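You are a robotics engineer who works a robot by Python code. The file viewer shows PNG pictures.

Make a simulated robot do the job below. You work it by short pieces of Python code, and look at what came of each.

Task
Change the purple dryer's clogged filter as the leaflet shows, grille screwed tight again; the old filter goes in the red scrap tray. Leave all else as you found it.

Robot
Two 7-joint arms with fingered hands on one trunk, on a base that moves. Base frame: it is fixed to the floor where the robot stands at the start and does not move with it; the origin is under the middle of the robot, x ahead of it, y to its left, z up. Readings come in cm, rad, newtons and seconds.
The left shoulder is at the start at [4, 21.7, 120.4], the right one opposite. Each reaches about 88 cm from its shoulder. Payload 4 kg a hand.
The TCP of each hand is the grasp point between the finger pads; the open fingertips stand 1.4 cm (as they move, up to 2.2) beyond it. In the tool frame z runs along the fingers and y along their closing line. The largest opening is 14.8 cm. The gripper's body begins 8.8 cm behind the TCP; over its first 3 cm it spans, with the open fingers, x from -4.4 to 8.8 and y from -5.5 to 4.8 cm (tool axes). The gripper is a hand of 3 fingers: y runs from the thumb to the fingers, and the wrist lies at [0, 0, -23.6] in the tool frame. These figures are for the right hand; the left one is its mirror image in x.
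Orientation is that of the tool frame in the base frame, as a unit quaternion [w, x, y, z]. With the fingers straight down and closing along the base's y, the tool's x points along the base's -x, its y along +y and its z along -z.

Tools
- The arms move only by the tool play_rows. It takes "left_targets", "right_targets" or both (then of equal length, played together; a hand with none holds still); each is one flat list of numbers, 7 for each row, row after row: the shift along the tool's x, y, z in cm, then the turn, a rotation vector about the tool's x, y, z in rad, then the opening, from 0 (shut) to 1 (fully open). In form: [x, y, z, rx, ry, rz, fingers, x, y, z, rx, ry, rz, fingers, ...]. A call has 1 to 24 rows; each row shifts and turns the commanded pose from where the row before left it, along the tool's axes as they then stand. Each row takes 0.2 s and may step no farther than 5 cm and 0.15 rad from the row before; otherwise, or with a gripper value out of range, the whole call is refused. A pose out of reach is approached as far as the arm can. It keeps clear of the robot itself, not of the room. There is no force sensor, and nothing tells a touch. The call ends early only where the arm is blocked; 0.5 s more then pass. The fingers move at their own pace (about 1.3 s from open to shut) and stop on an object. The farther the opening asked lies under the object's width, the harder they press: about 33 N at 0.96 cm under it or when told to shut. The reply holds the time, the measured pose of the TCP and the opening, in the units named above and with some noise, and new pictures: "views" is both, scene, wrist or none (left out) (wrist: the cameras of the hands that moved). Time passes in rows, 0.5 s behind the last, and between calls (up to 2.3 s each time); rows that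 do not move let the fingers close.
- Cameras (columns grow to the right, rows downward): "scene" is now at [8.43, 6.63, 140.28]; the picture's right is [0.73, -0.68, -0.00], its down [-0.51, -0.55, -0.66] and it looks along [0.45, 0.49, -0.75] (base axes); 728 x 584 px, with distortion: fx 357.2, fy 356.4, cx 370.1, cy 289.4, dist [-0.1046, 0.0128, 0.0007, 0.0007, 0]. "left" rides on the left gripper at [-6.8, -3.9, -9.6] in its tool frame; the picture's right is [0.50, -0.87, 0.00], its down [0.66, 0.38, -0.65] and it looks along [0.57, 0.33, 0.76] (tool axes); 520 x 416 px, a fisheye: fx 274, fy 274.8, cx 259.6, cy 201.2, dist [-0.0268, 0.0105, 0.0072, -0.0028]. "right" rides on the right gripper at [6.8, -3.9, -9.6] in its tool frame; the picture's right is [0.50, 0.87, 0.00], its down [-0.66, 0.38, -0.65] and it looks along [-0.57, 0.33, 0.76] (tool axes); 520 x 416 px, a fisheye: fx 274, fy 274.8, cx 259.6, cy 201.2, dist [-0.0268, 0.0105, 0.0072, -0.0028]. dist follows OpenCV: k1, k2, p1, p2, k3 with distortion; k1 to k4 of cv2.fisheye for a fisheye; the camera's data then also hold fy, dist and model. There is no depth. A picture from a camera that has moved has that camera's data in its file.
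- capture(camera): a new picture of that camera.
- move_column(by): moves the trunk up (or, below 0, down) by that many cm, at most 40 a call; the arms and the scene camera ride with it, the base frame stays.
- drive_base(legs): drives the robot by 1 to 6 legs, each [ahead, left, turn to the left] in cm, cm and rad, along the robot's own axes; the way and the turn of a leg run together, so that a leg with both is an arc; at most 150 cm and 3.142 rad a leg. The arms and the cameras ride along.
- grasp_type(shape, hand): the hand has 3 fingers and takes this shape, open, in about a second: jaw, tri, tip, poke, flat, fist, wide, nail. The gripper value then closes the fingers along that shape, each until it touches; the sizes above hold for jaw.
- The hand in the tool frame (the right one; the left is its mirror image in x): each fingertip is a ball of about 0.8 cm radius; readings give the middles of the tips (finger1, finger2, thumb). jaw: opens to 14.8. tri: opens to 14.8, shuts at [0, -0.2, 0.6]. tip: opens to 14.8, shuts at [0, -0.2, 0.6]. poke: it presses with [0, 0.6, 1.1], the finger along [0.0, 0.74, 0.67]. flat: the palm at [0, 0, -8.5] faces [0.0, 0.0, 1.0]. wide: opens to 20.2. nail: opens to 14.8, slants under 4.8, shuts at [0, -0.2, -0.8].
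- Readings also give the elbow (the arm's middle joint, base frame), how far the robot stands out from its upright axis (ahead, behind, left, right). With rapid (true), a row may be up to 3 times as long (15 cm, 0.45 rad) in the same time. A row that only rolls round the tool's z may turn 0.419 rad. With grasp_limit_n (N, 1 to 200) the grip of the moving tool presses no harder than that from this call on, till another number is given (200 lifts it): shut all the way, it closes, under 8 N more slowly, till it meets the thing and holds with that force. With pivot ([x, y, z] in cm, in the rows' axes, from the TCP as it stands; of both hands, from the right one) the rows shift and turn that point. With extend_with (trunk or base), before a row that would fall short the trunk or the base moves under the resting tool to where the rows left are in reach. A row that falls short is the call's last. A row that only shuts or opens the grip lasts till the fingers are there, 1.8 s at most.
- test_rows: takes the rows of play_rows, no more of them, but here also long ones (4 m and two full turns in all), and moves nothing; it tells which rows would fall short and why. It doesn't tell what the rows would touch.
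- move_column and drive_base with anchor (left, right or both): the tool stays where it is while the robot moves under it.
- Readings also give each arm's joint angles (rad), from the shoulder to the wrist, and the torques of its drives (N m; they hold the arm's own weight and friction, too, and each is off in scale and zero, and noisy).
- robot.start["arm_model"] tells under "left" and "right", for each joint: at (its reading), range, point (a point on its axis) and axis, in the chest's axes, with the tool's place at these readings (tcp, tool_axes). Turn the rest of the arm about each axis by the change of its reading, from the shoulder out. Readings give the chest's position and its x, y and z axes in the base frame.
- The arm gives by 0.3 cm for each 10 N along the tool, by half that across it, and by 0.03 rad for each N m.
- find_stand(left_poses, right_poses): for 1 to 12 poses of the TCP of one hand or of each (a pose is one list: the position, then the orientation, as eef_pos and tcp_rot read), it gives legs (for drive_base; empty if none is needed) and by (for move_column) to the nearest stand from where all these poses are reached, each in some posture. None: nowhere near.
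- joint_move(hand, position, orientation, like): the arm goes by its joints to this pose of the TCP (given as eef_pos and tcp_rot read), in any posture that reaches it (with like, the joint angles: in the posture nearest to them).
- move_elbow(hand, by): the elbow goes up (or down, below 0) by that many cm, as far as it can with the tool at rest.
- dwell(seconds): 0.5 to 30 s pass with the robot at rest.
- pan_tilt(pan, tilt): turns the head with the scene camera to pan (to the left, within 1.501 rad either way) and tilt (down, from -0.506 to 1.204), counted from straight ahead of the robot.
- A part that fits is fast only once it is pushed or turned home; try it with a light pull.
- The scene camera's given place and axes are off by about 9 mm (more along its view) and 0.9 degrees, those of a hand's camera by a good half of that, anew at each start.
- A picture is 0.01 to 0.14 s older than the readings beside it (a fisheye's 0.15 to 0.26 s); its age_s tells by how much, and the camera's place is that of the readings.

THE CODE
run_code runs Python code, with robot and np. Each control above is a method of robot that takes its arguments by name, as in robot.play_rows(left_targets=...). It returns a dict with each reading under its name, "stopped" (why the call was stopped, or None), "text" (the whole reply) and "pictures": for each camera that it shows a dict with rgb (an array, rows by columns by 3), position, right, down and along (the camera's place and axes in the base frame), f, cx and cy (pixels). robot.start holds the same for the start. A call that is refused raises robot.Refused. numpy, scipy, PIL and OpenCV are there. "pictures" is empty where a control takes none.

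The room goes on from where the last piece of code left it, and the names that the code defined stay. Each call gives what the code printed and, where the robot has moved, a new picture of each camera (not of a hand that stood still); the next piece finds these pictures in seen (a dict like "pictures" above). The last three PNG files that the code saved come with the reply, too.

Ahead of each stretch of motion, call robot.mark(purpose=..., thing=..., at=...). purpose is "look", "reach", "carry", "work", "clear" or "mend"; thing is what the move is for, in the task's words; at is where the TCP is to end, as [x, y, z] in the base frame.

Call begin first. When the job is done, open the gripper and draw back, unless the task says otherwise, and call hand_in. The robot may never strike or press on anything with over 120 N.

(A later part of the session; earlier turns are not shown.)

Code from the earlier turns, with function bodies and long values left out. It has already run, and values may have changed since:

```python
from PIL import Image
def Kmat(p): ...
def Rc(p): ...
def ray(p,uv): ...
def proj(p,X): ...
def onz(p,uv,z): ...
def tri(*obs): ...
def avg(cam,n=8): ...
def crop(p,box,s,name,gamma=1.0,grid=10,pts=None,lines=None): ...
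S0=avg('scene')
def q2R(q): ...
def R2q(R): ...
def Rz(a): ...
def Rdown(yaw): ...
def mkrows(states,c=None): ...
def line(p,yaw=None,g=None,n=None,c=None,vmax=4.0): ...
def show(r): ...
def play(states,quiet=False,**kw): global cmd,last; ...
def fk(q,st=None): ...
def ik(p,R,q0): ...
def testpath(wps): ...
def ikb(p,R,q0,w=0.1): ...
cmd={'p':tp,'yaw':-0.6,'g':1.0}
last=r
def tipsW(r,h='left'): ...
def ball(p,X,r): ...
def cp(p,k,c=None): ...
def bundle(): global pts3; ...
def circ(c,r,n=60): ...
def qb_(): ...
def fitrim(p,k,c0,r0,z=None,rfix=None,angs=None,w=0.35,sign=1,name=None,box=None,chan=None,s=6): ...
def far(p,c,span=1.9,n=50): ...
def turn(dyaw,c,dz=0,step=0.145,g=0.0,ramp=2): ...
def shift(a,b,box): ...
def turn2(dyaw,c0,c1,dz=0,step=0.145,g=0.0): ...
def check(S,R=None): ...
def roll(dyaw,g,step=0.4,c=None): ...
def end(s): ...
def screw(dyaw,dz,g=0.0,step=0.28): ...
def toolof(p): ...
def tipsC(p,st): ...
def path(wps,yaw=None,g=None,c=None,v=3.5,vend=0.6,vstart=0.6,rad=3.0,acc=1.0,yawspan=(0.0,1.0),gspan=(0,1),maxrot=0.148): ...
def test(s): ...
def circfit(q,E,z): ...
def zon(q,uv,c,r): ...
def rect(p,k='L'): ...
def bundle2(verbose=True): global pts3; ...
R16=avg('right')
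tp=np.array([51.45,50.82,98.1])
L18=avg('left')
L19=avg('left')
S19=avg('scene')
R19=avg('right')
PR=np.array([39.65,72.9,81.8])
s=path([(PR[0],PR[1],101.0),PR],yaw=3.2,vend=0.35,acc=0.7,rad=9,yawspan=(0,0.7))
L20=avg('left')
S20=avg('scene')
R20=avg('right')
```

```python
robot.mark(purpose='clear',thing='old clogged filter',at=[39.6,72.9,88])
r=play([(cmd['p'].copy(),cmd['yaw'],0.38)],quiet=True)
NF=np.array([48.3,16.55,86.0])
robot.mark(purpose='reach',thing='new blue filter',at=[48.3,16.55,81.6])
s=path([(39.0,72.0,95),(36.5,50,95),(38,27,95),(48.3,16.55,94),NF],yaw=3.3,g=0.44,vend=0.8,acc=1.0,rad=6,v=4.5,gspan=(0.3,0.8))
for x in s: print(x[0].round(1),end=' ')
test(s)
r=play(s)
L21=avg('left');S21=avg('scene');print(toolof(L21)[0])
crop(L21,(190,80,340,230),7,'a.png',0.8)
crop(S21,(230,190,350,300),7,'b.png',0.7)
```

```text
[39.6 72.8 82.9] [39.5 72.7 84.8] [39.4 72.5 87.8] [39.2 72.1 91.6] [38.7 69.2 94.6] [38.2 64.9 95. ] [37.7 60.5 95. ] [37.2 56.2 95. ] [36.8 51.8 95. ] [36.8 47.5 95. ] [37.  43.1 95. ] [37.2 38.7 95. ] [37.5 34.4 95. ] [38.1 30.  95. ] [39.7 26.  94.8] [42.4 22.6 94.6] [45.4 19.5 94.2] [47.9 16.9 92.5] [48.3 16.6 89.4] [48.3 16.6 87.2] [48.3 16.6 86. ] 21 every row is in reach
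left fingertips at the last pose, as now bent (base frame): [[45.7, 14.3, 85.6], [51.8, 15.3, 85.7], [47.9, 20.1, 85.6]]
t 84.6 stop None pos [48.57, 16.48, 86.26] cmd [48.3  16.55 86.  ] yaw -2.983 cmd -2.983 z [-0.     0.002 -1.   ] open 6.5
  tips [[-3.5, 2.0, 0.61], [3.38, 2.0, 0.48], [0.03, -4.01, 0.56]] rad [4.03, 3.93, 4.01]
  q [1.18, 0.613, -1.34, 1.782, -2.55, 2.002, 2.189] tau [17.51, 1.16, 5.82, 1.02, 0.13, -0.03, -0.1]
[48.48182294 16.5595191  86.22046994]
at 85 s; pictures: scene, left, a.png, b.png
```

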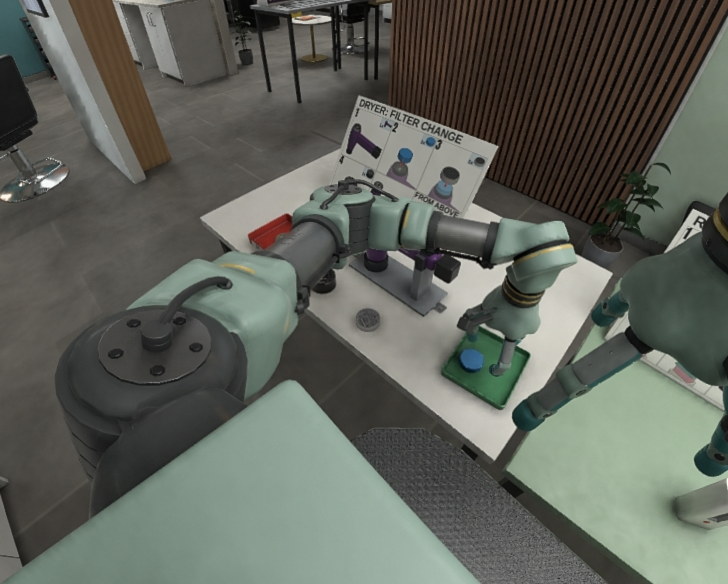

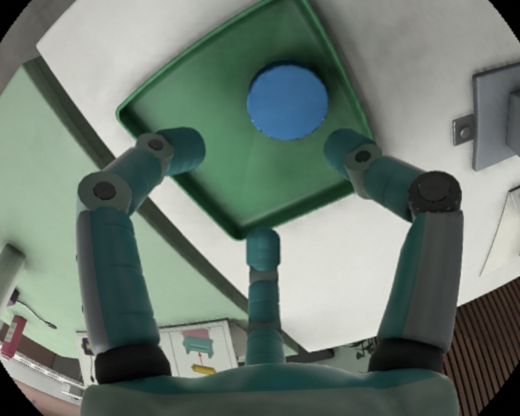

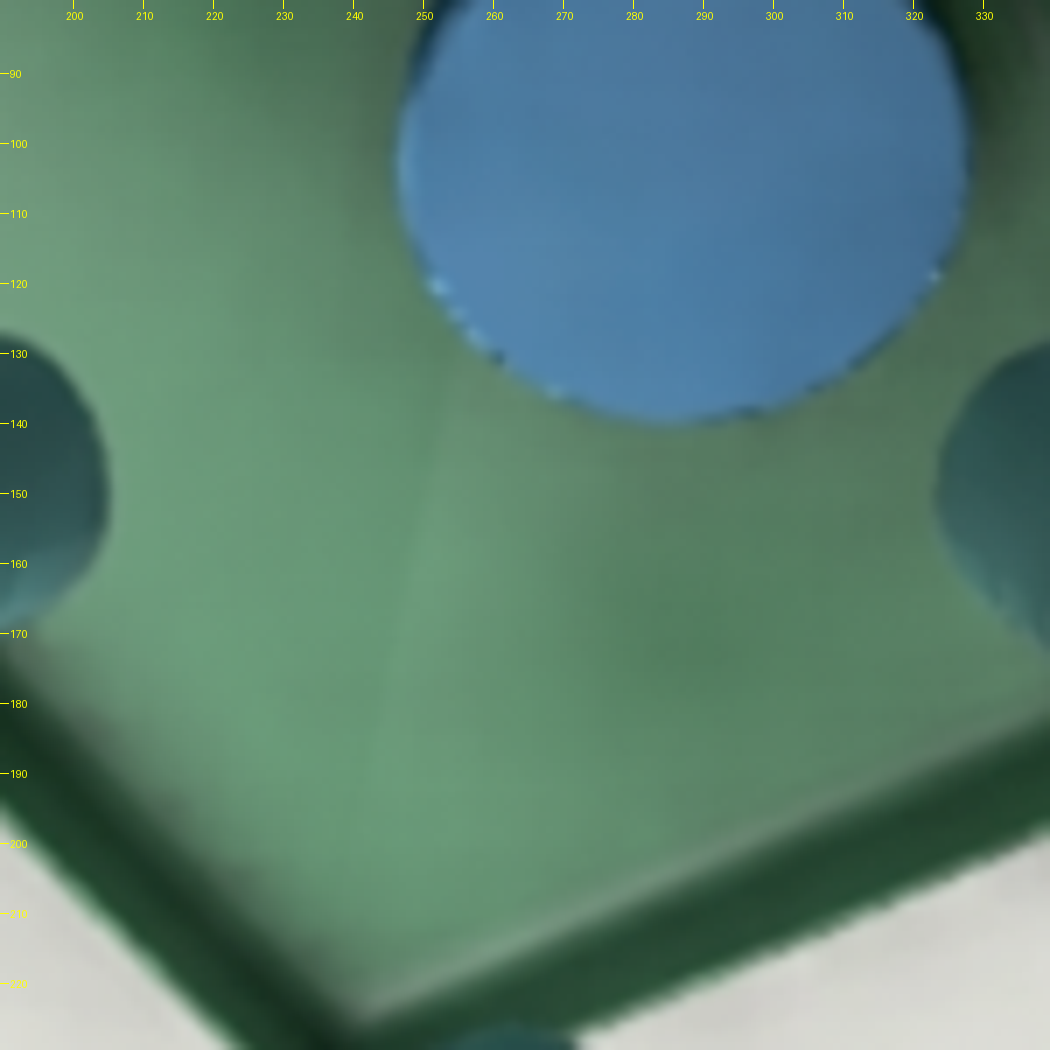

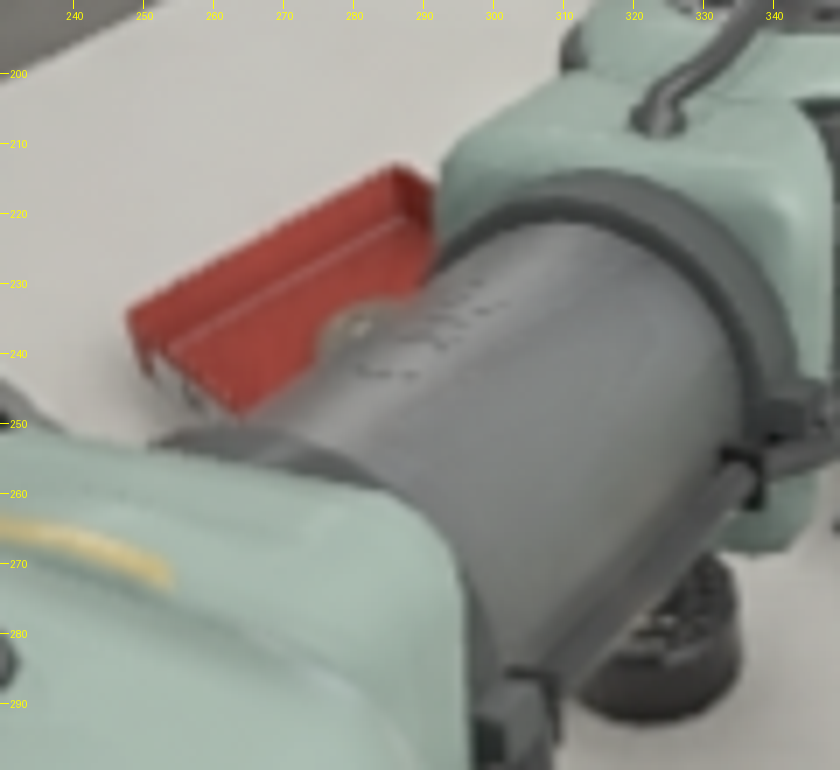

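```python
La=avg('left',4);Sa=avg('scene',4);Ra=avg('right',4)
print(shift(L21,La,(240,55,335,145)))
def bluerim(p,c0,z,r=2.25,angs=None,name=None):
    angs=np.linspace(0,2*np.pi,60,endpoint=False) if angs is None else angs
    return fitrim(p,'L',[c0[0],c0[1],z],r,angs=angs,w=0.3,sign=-1,chan=[0,-0.5,1],name=name)
c0=onz(cp(La,'L'),(287,102),81.5);print(c0)
for z in (81.3,81.5,81.7,81.9): print(z,bluerim(La,onz(cp(La,'L'),(287,103),z),z))
crop(La,(200,0,400,180),5,'a.png',0.8)
crop(Sa,(430,310,550,420),7,'b.png',0.8)
crop(Ra,(230,115,345,220),7,'c.png',0.8)
print(onz(cp(La,'L'),[(116,112),(239,239)],81.8),onz(cp(S0,'S'),[(503,405.5),(530,353.5),(474,323.5),(443,370)],81.8))
```

```text
[0.01 0.01]
[46.4021997  18.72542044 81.5       ]
81.3 (array([46.605, 18.71 ,  2.313]), np.float64(0.012))
81.5 (array([46.526, 18.717,  2.281]), np.float64(0.014))
81.7 (array([46.449, 18.725,  2.25 ]), np.float64(0.014))
81.9 (array([46.371, 18.731,  2.219]), np.float64(0.015))
[[42.70304413  9.33581369 81.8       ]
 [55.44357317 11.88691985 81.8       ]] [[42.49219807  9.26129147 81.8       ]
 [55.42229008 11.63491019 81.8       ]
 [53.16893362 23.61042925 81.8       ]
 [40.18413661 21.07592336 81.8       ]]
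at 85 s; pictures: a.png, b.png, c.png
```

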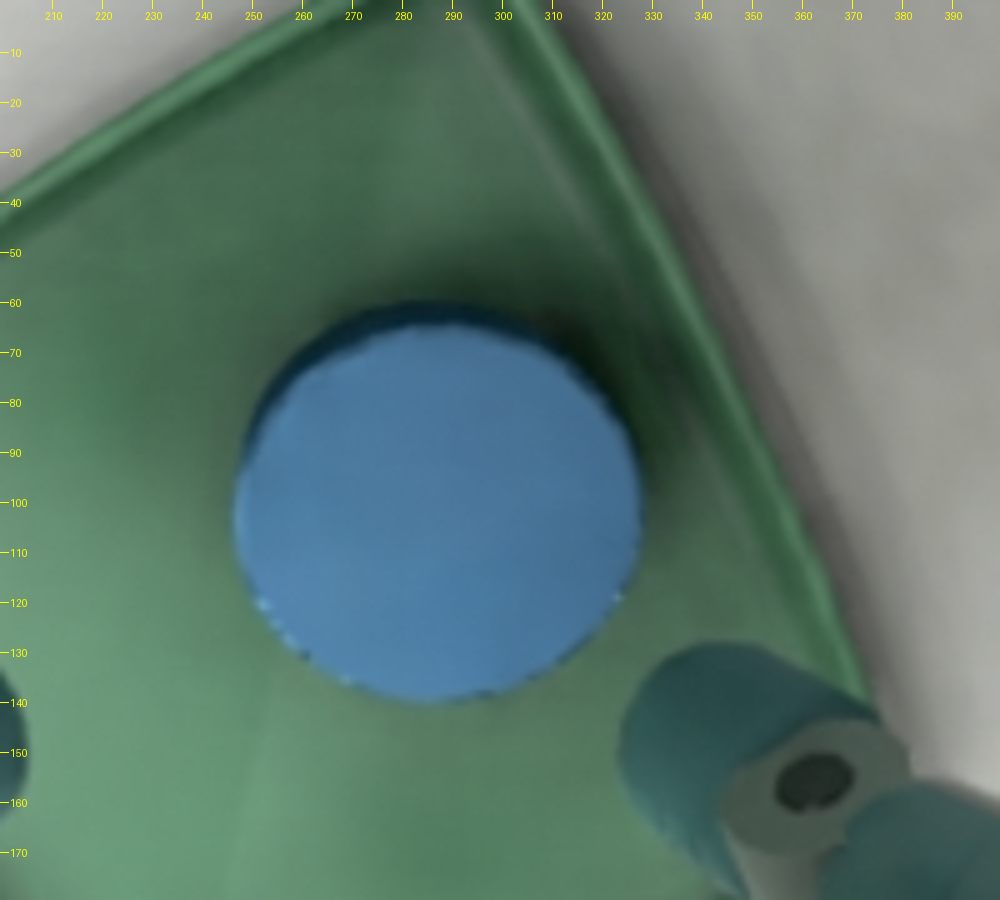

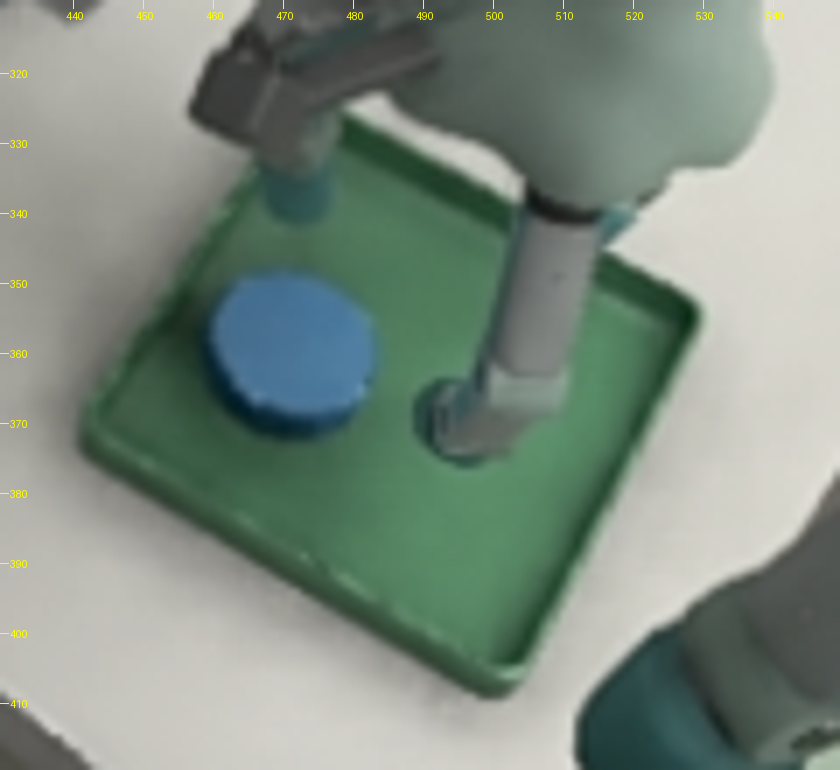

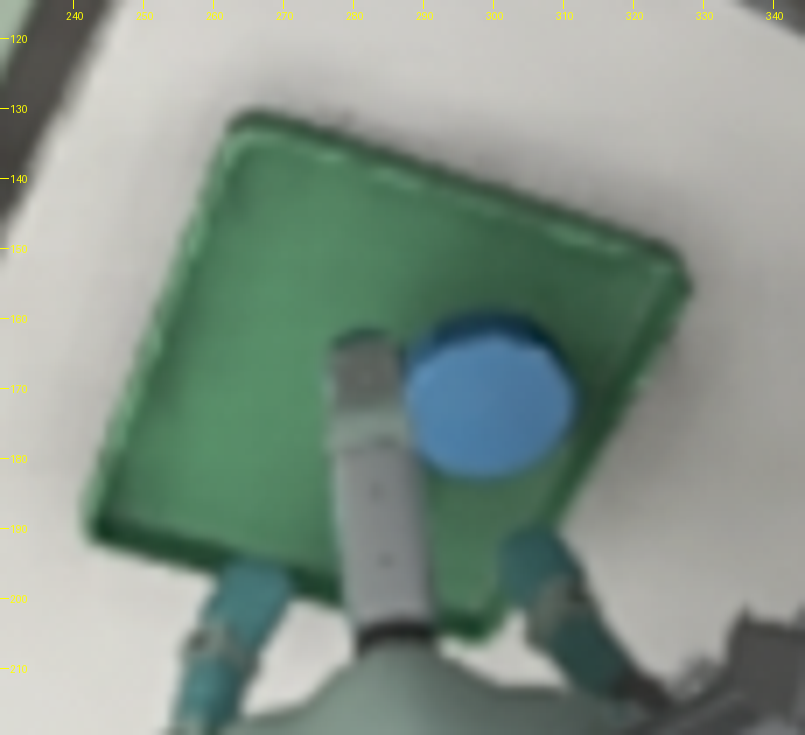

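```python
print('battery',onz(cp(S0,'S'),[(445.5,253),(460,261),(451,270),(436,262)],94.3).round(1))
q=cp(L19,'L');E19=[(215.5,187),(311,187),(263,151),(263,225.3)]
t19=toolof(L19)[0]
for h_ in (-0.3,-0.15,0):
    x=circfit(q,E19,t19[2]+h_);print(h_,x,(x[:2]-t19[:2]).round(2),'thick',round(t19[2]+h_-zon(q,(263,134),x[:2],x[2]),2))
tp=np.array([46.28,18.72,81.58])
robot.mark(purpose='reach',thing='new blue filter',at=tp.tolist())
s=line((tp[0],tp[1],84.0),2.29,0.385,n=9)
test(s)
r=play(s)
L22=avg('left');print(toolof(L22)[0])
for z in (81.5,81.7): print(z,bluerim(L22,(46.45,18.72),z,name='a.png'))
```

```text
battery [[53.3 33.9 94.3]
 [53.6 30.6 94.3]
 [50.4 30.2 94.3]
 [50.  33.5 94.3]]
-0.3 [51.733 50.741  2.249] [ 0.11 -0.08] thick 1.56
-0.15 [51.61  50.739  2.216] [-0.01 -0.08] thick 1.53
0 [51.488 50.737  2.182] [-0.13 -0.08] thick 1.51
9 every row is in reach
left fingertips at the last pose, as now bent (base frame): [[42.7, 20.0, 83.6], [47.2, 14.8, 83.7], [49.5, 21.3, 83.6]]
t 86.7 stop None pos [46.46, 18.78, 84.2] cmd [46.28 18.72 84.  ] yaw 2.297 cmd 2.290 z [-0.004 -0.    -1.   ] open 5.79
  tips [[-3.22, 1.8, 0.63], [3.2, 2.0, 0.54], [-0.01, -3.74, 0.57]] rad [3.69, 3.77, 3.74]
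  q [1.253, 0.696, -1.531, 1.848, -2.407, 1.785, 1.332] tau [17.81, 1.22, 5.64, 1.22, 0.11, -0.02, -0.1]
[46.35083657 18.69291967 84.1836168 ]
81.5 (array([46.213, 18.598,  2.259]), np.float64(0.026))
81.7 (array([46.203, 18.718,  2.228]), np.float64(0.024))
at 87 s; pictures: scene, left, a.png
```

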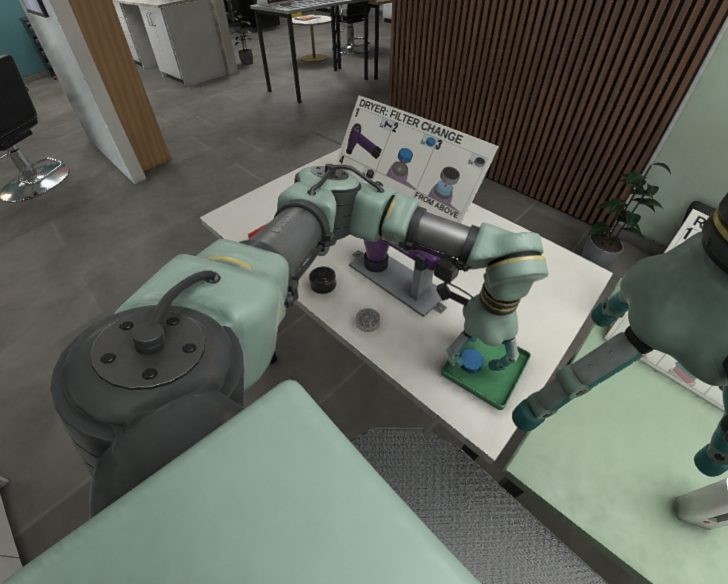

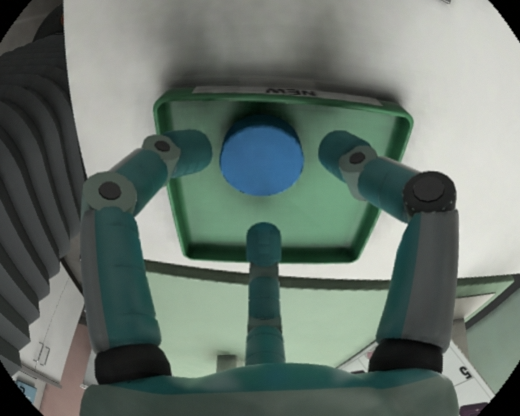

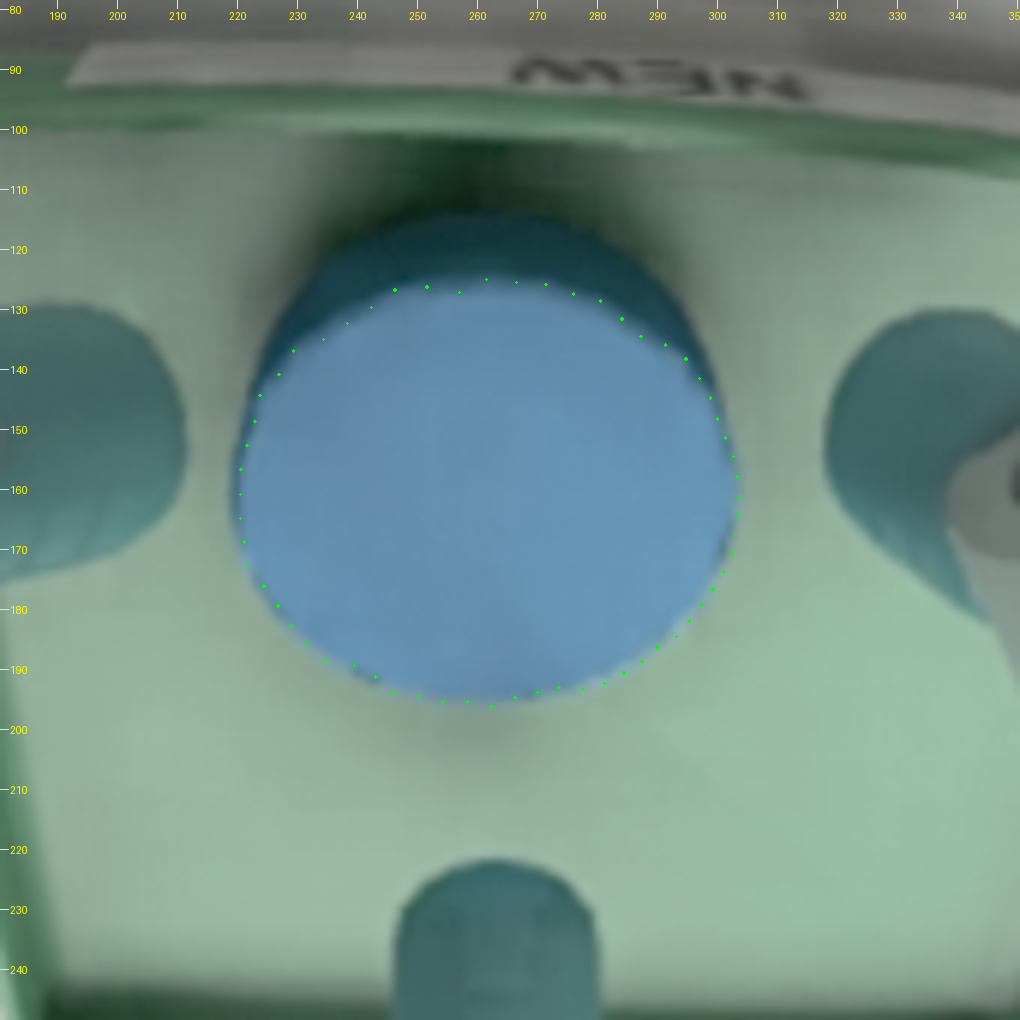

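```python
tp=np.array([46.17,18.72,81.6])
s=line(tp,None,None,n=4)
r=play(s+[(tp,cmd['yaw'],0.0),(tp,cmd['yaw'],0.0)],grasp_limit_n=8)
L23=avg('left');print(toolof(L23)[0])
crop(L23,(150,90,380,290),4.5,'a.png',0.8)
```

```text
t 89.1 stop None pos [46.34, 18.79, 81.96] cmd [46.17 18.72 81.6 ] yaw 2.292 cmd 2.290 z [-0.003 -0.001 -1.   ] open 4.05
  tips [[-2.42, 1.4, 0.58], [2.48, 1.32, 0.62], [0.0, -2.68, 0.61]] rad [2.8, 2.81, 2.68]
  q [1.208, 0.691, -1.538, 1.824, -2.429, 1.742, 1.333] tau [15.55, 2.24, 4.89, 0.5, 0.02, -0.01, -0.02]
[46.47477298 18.67783982 81.93282665]
at 89 s; pictures: scene, left, a.png
```

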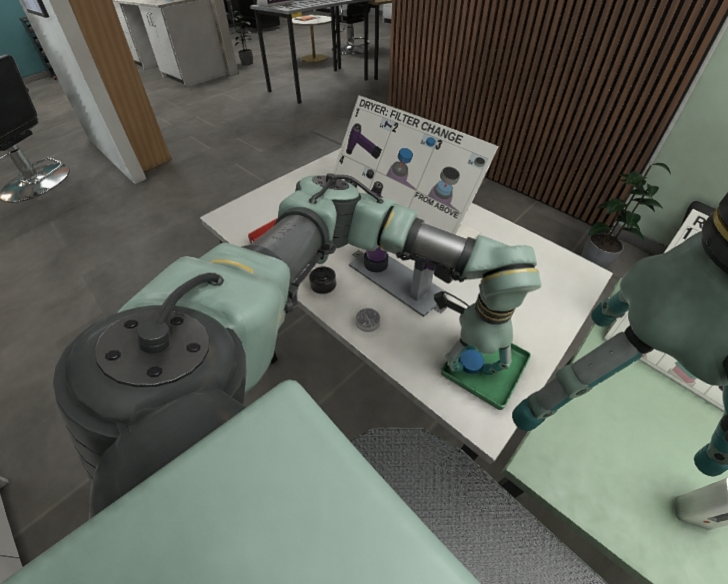

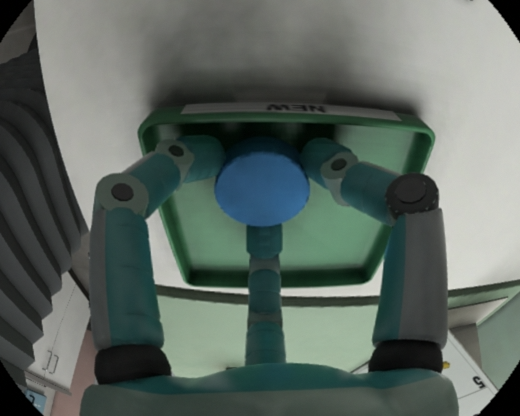

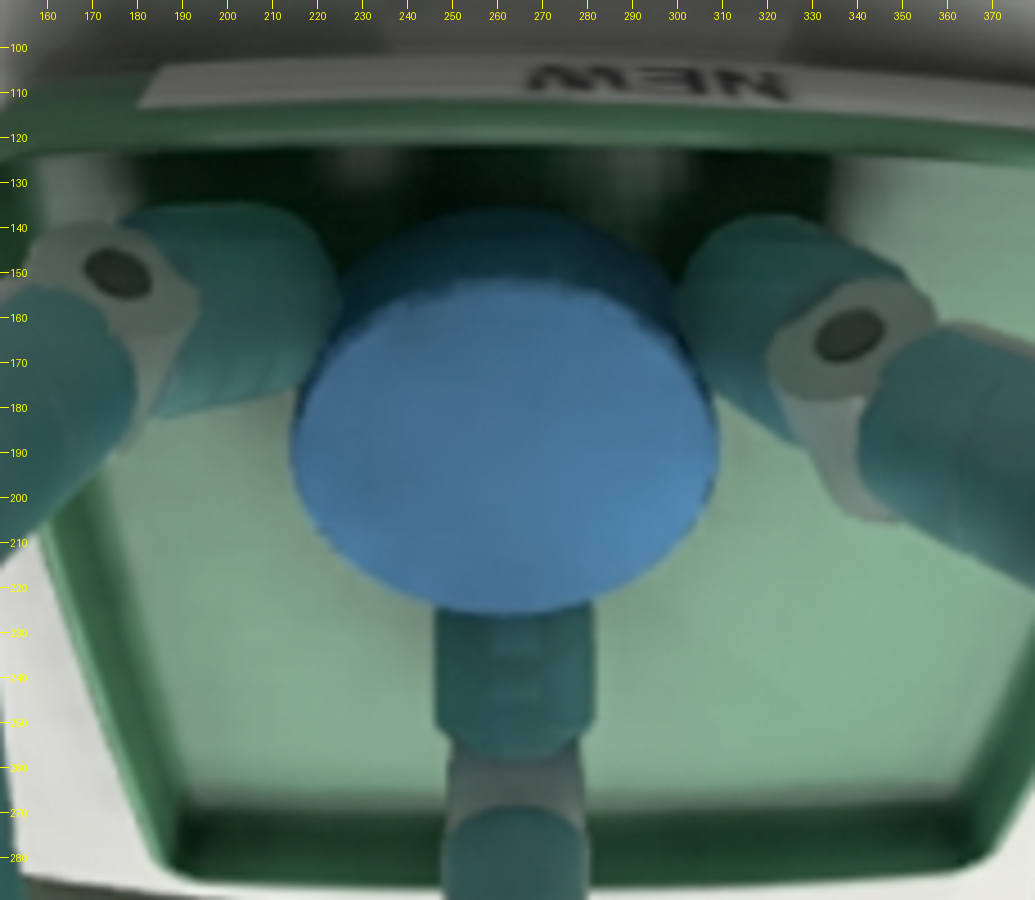

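```python
robot.mark(purpose='carry',thing='new blue filter',at=[51.45,50.82,98.1])
tp=np.array([51.45,50.82,100.9])
s=path([(46.0,18.7,103),(50,46,103.5),tp],yaw=3.66,vend=0.4,acc=0.8,rad=7,v=4,yawspan=(0.2,0.9))
for x in s: print(x[0].round(1),end=' ')
test(s)
r=play(s)
L24=avg('left');S24=avg('scene');R24=avg('right');check(S24,R24);print(toolof(L24)[0],t19)
print('seat shift vs L19',shift(L19,L24,(215,95,315,130)),'handle',shift(L19,L24,(60,100,215,135)),'plate',shift(L19,L24,(280,30,330,85)))
crop(L24,(150,70,380,270),4.5,'a.png',0.7)
```

```text
[46.2 18.7 82.6] [46.1 18.7 84.4] [46.1 18.7 86.9] [46.1 18.7 90.2] [46.1 18.7 94.1] [46.1 18.9 98.1] [ 46.3  20.7 101.5] [ 46.8  24.3 103. ] [ 47.4  28.2 103.2] [ 48.   32.1 103.2] [ 48.5  36.  103.3] [ 49.1  39.9 103.4] [ 49.7  43.7 103.3] [ 50.3  46.7 102.9] [ 50.8  48.8 102. ] [ 51.2  50.2 101.3] [ 51.4  50.8 100.9] 17 every row is in reach
left fingertips at the last pose, as now bent (base frame): [[50.2, 48.3, 100.5], [54.4, 50.9, 100.5], [50.2, 53.2, 100.5]]
t 93.2 stop None pos [51.68, 50.78, 101.02] cmd [ 51.45  50.82 100.9 ] yaw -2.616 cmd -2.623 z [-0.001 -0.002 -1.   ] open 4.04
  tips [[-2.42, 1.4, 0.58], [2.3, 1.41, 0.58], [0.0, -2.68, 0.61]] rad [2.8, 2.7, 2.68]
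  q [1.58, 1.089, -1.429, 1.274, -2.342, 2.121, 1.55] tau [15.15, -0.68, 5.61, 0.23, -0.01, -0.02, -0.01]
plate [-0.42  1.21] barrel [0.12 0.11] hend [-0.06  1.89] R plate [0.06 0.23] R barrel [-0.36  0.19] R hend [-0.16  0.31] 
[ 51.65174968  50.8476924  101.19517817] [ 51.61925414  50.81839605 101.13400474]
seat shift vs L19 [-1.44 -2.27] handle [ 0.02 -2.41] plate [-0.63 -0.77]
at 93 s; pictures: scene, left, a.png
```

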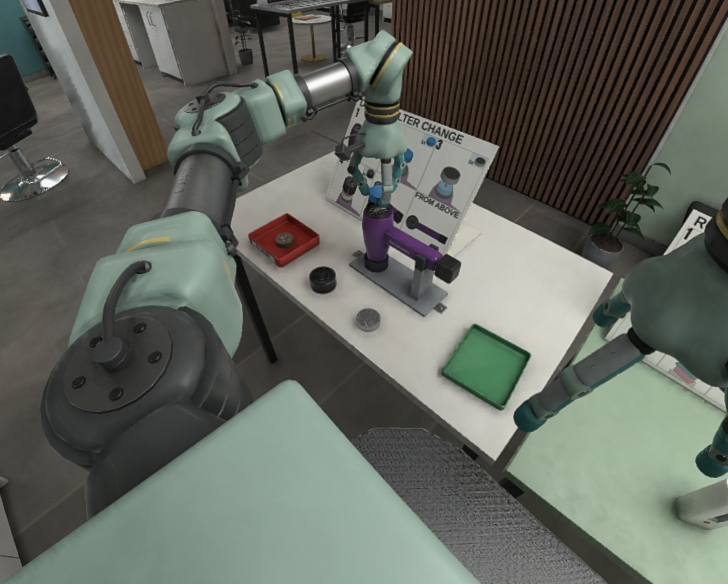

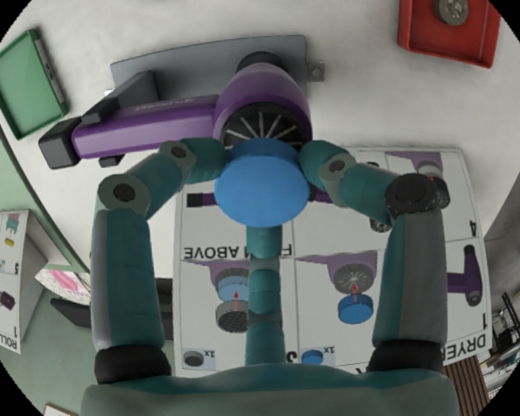

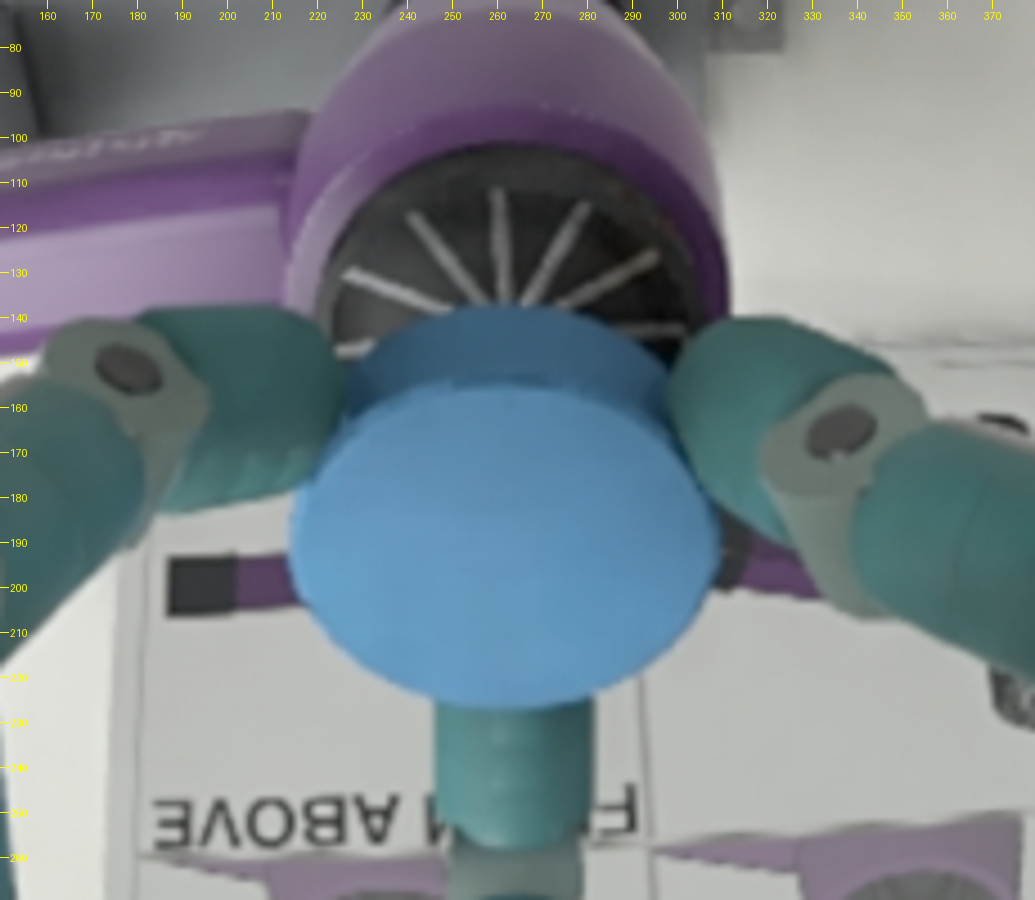

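```python
tp=np.array([51.29,50.80,98.7])
r=play(line(tp,n=4))
L25=avg('left');print(toolof(L25)[0],toolof(L18)[0])
a=crop(L25,(195,95,335,235),4,'a.png',0.55);b=crop(L18,(195,95,335,235),4,'a.png',0.55)
Image.fromarray(np.hstack([a,b])).save('a.png')
from scipy.ndimage import gaussian_filter1d
def prof(p,col=263,r0=100,r1=240):
    return p['rgb'][r0:r1,col-4:col+5].astype(float).mean(1)
for nm,p in (('L25',L25),('L18',L18)):
    v=prof(p,263,104,160);print(nm,[(104+i,*x.round().astype(int).tolist()) for i,x in enumerate(v)])
```

```text
t 94.6 stop None pos [51.51, 50.92, 98.86] cmd [51.29 50.8  98.7 ] yaw -2.618 cmd -2.623 z [-0.002 -0.001 -1.   ] open 4.04
  tips [[-2.46, 1.42, 0.66], [2.3, 1.41, 0.58], [0.0, -2.68, 0.61]] rad [2.84, 2.7, 2.68]
  q [1.518, 1.1, -1.407, 1.295, -2.325, 2.063, 1.59] tau [15.0, 0.36, 5.63, 0.33, 0.03, 0.04, -0.04]
[51.36182466 50.76310177 98.99765992] [51.46787611 50.94375703 98.44562553]
L25 [(104, 58, 44, 65), (105, 58, 44, 64), (106, 57, 43, 64), (107, 57, 43, 64), (108, 56, 42, 63), (109, 55, 40, 62), (110, 53, 38, 61), (111, 46, 31, 54), (112, 42, 26, 50), (113, 41, 25, 48), (114, 39, 24, 47), (115, 38, 24, 46), (116, 37, 23, 44), (117, 35, 22, 42), (118, 32, 20, 39), (119, 27, 19, 32), (120, 20, 16, 23), (121, 17, 15, 18), (122, 18, 18, 18), (123, 22, 22, 22), (124, 21, 22, 21), (125, 19, 20, 19), (126, 20, 20, 20), (127, 22, 23, 23), (128, 23, 24, 25), (129, 22, 24, 25), (130, 23, 24, 26), (131, 22, 24, 26), (132, 19, 21, 22), (133, 10, 11, 12), (134, 5, 6, 8), (135, 3, 7, 10), (136, 6, 15, 22), (137, 14, 29, 42), (138, 23, 43, 61), (139, 23, 46, 66), (140, 23, 47, 68), (141, 24, 49, 69), (142, 25, 50, 72), (143, 26, 52, 74), (144, 27, 53, 76), (145, 28, 55, 78), (146, 29, 56, 79), (147, 29, 57, 81), (148, 30, 58, 82), (149, 30,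 58, 82), (150, 30, 58, 82), (151, 30, 59, 83), (152, 30, 58, 82), (153, 24, 53, 77), (154, 25, 56, 82), (155, 37, 73, 104), (156, 49, 90, 125), (157, 53, 96, 134), (158, 52, 96, 135), (159, 52, 96, 136)]
L18 [(104, 60, 45, 67), (105, 59, 45, 67), (106, 58, 44, 66), (107, 58, 44, 66), (108, 58, 43, 66), (109, 58, 42, 66), (110, 57, 42, 65), (111, 56, 41, 65), (112, 57, 41, 66), (113, 55, 38, 64), (114, 47, 31, 56), (115, 44, 27, 53), (116, 42, 26, 50), (117, 41, 26, 50), (118, 39, 24, 47), (119, 36, 22, 44), (120, 34, 21, 42), (121, 31, 19, 38), (122, 26, 17, 31), (123, 19, 14, 22), (124, 14, 13, 15), (125, 15, 15, 15), (126, 18, 18, 18), (127, 21, 21, 21), (128, 22, 22, 22), (129, 23, 23, 23), (130, 26, 27, 26), (131, 29, 30, 29), (132, 27, 28, 28), (133, 26, 27, 27), (134, 26, 27, 27), (135, 26, 26, 26), (136, 22, 22, 22), (137, 16, 16, 15), (138, 13, 12, 11), (139, 15, 14, 12), (140, 17, 16, 13), (141, 19, 17, 15), (142, 21, 20, 17), (143, 25, 23, 20), (144, 28, 26, 22), (145, 31, 29, 24), (146, 34, 31, 26), (147, 36, 33, 28), (148, 38, 36, 29), (149, 40, 37, 31), (150, 42, 40, 34), (151, 46, 44, 38), (152, 51, 49, 42), (153, 58, 55, 47), (154, 70, 66, 58), (155, 75, 70, 62), (156, 75, 70, 61), (157, 75, 70, 61), (158, 75, 70, 62), (159, 75, 70, 62)]
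at 95 s; pictures: scene, left, a.png
```

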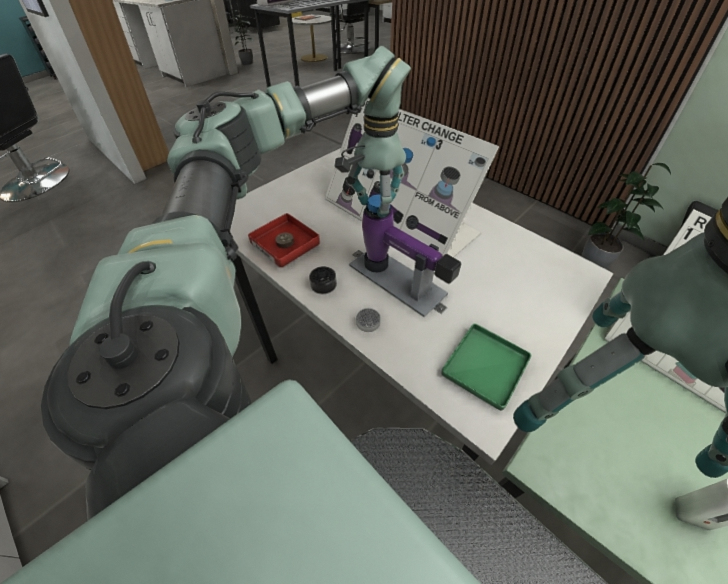

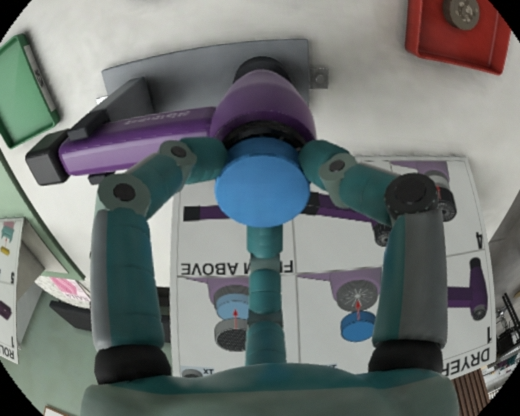

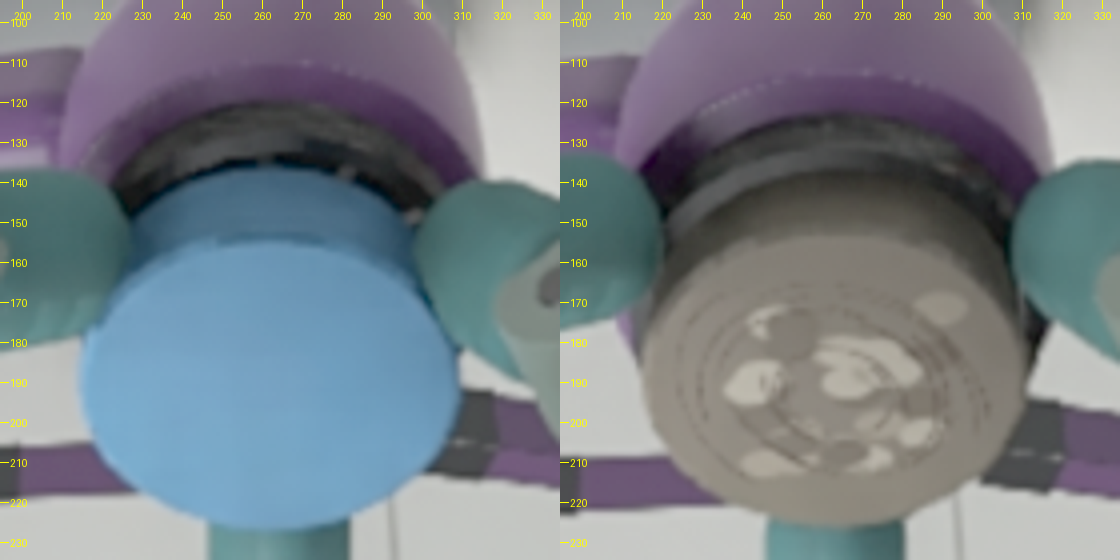

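```python
tp=np.array([51.29,50.80,98.12])
r=play(line(tp,n=3))
L26=avg('left');print(toolof(L26)[0])
a=crop(L26,(195,95,335,235),4,'a.png',0.55);b=crop(L18,(195,95,335,235),4,'a.png',0.55)
robot.mark(purpose='clear',thing='new blue filter',at=[51.3,50.8,101])
r=play([(tp,cmd['yaw'],0.44)])
L27=avg('left');S27=avg('scene');R27=avg('right')
c=crop(L27,(195,95,335,235),4,'a.png',0.55)
Image.fromarray(np.hstack([a,c,b])).save('a.png')
crop(S27,(345,170,415,240),12,'b.png',0.7)
crop(R27,(375,265,435,325),12,'c.png',0.7)
```

```text
t 95.3 stop None pos [51.41, 50.84, 98.57] cmd [51.29 50.8  98.12] yaw -2.618 cmd -2.623 z [ 0.004  0.001 -1.   ] open 4.08
  tips [[-2.51, 1.38, 0.51], [2.45, 1.28, 0.51], [0.0, -2.68, 0.61]] rad [2.86, 2.76, 2.68]
  q [1.508, 1.1, -1.401, 1.292, -2.321, 2.051, 1.592] tau [12.05, -0.48, 4.09, 0.18, 0.19, -0.1, -0.06]
[51.32574211 50.85598612 98.60843764]
t 96.7 stop None pos [51.44, 50.89, 98.33] cmd [51.29 50.8  98.12] yaw -2.618 cmd -2.623 z [-0.001  0.002 -1.   ] open 6.68
  tips [[-3.61, 2.1, 0.59], [3.54, 1.93, 0.65], [-0.01, -4.12, 0.61]] rad [4.18, 4.03, 4.12]
  q [1.501, 1.098, -1.401, 1.293, -2.321, 2.046, 1.597] tau [15.96, 0.71, 5.88, 0.22, 0.12, 0.03, -0.11]
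at 97 s; pictures: scene, left, a.png, b.png, c.png
```

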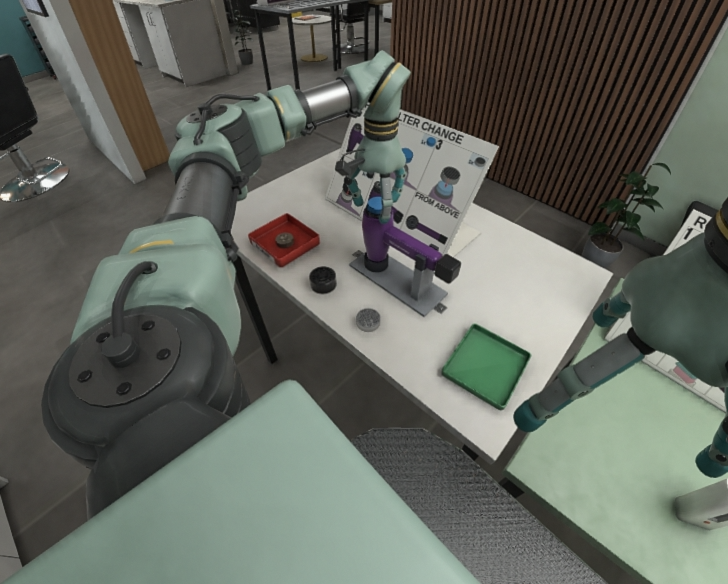

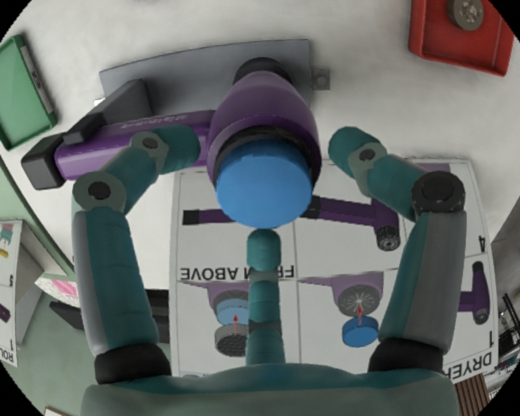

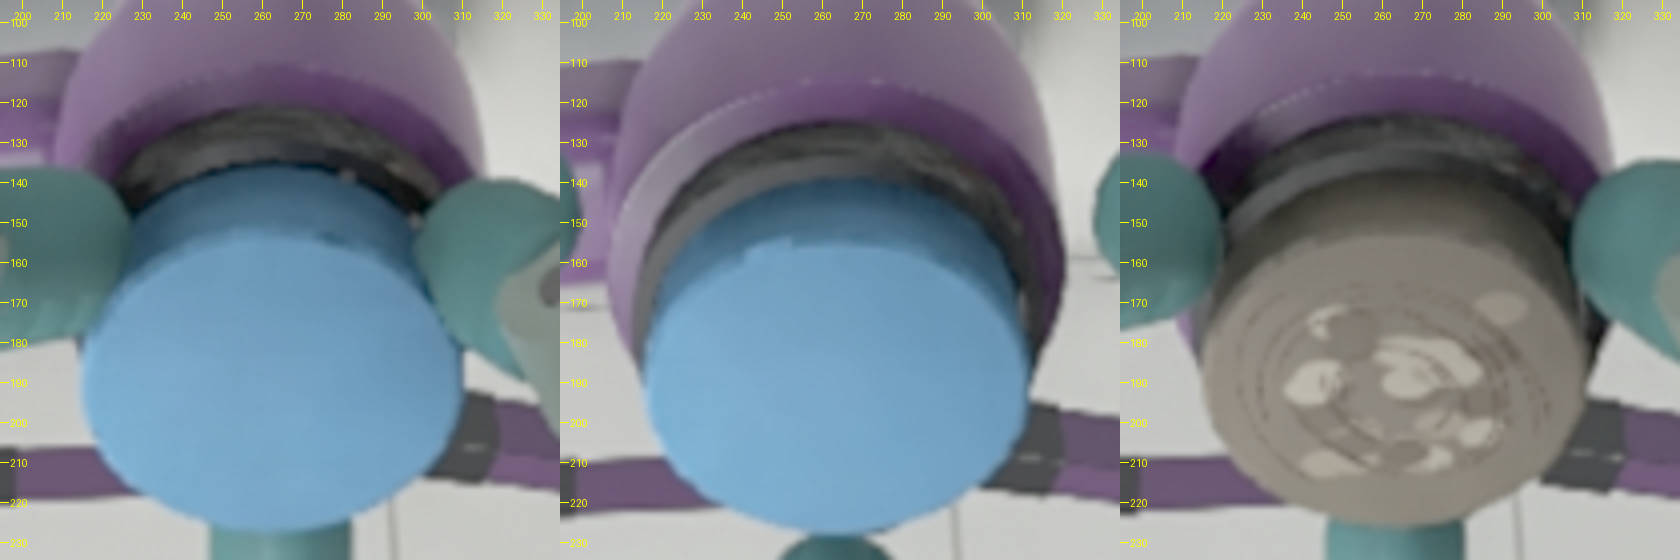

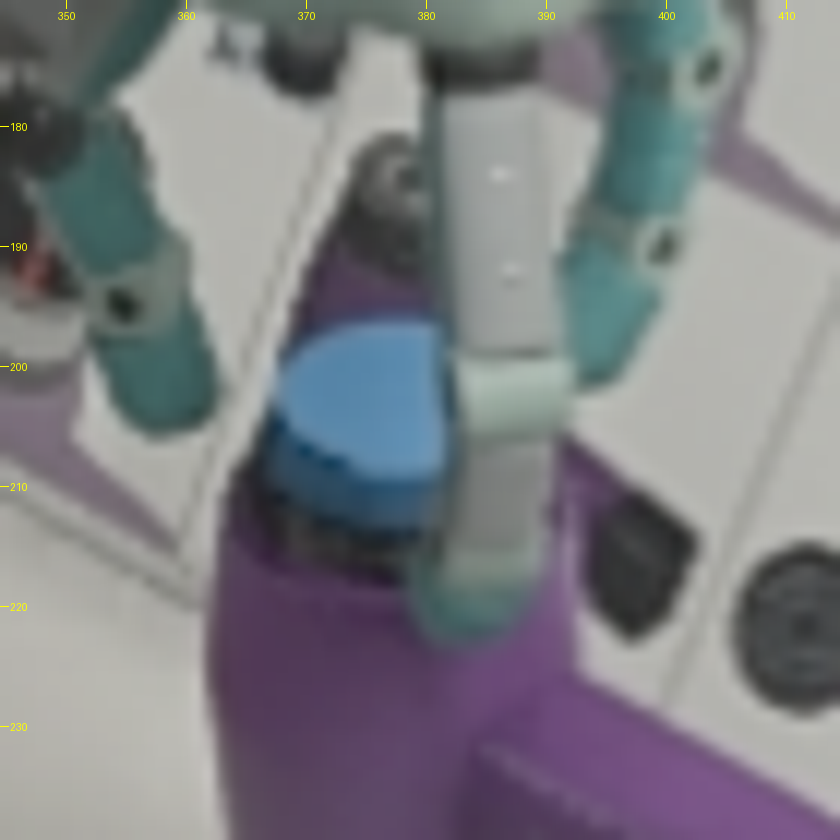

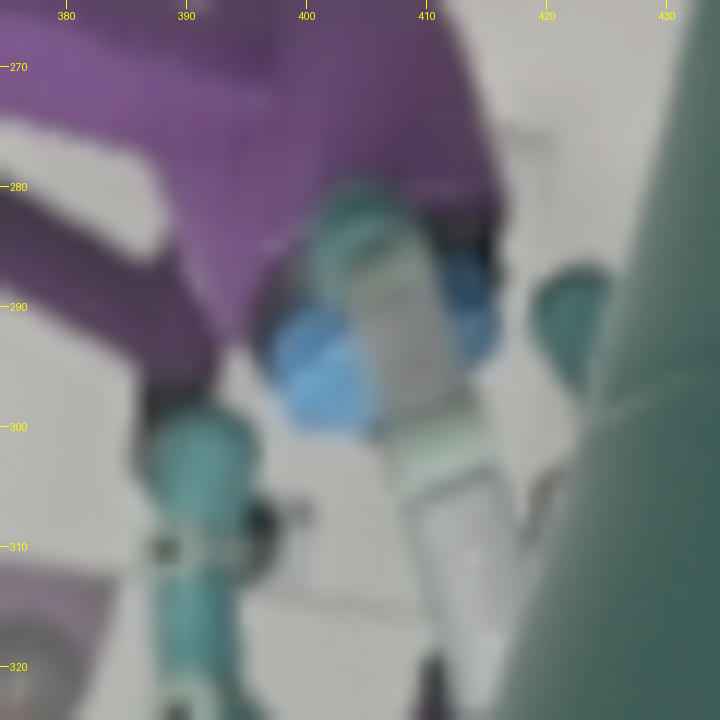

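```python
robot.mark(purpose='reach',thing='mesh cap',at=[38.5,40,81.4])
s=path([(51.29,50.8,103.0),(38.5,40,102),(38.5,40,85)],g=0.46,vend=0.8,acc=0.9,rad=4)
test(s)
r=play(s)
L28=avg('left');S28=avg('scene');R28=avg('right');print(toolof(L28)[0])
crop(L28,(190,80,340,230),7,'a.png',0.8)
a=crop(R28,(385,272,425,312),12,'c.png',0.7);b=crop(R16,(385,272,425,312),12,'c.png',0.7);Image.fromarray(np.hstack([a,b])).save('c.png')
```

```text
13 every row is in reach
left fingertips at the last pose, as now bent (base frame): [[36.6, 36.3, 84.6], [42.7, 40.0, 84.6], [36.6, 43.5, 84.6]]
t 99.8 stop None pos [38.57, 39.89, 85.13] cmd [38.5 40.  85. ] yaw -2.618 cmd -2.623 z [-0.002 -0.001 -1.   ] open 6.83
  tips [[-3.61, 2.1, 0.59], [3.57, 1.93, 0.59], [0.01, -4.15, 0.48]] rad [4.18, 4.06, 4.15]
  q [1.056, 1.278, -1.342, 2.005, -2.323, 1.669, 2.323] tau [10.1, 5.19, 5.55, 1.06, 0.0, -0.02, 0.03]
[38.4479626  39.99898016 85.24280625]
at 100 s; pictures: scene, left, a.png, c.png
```

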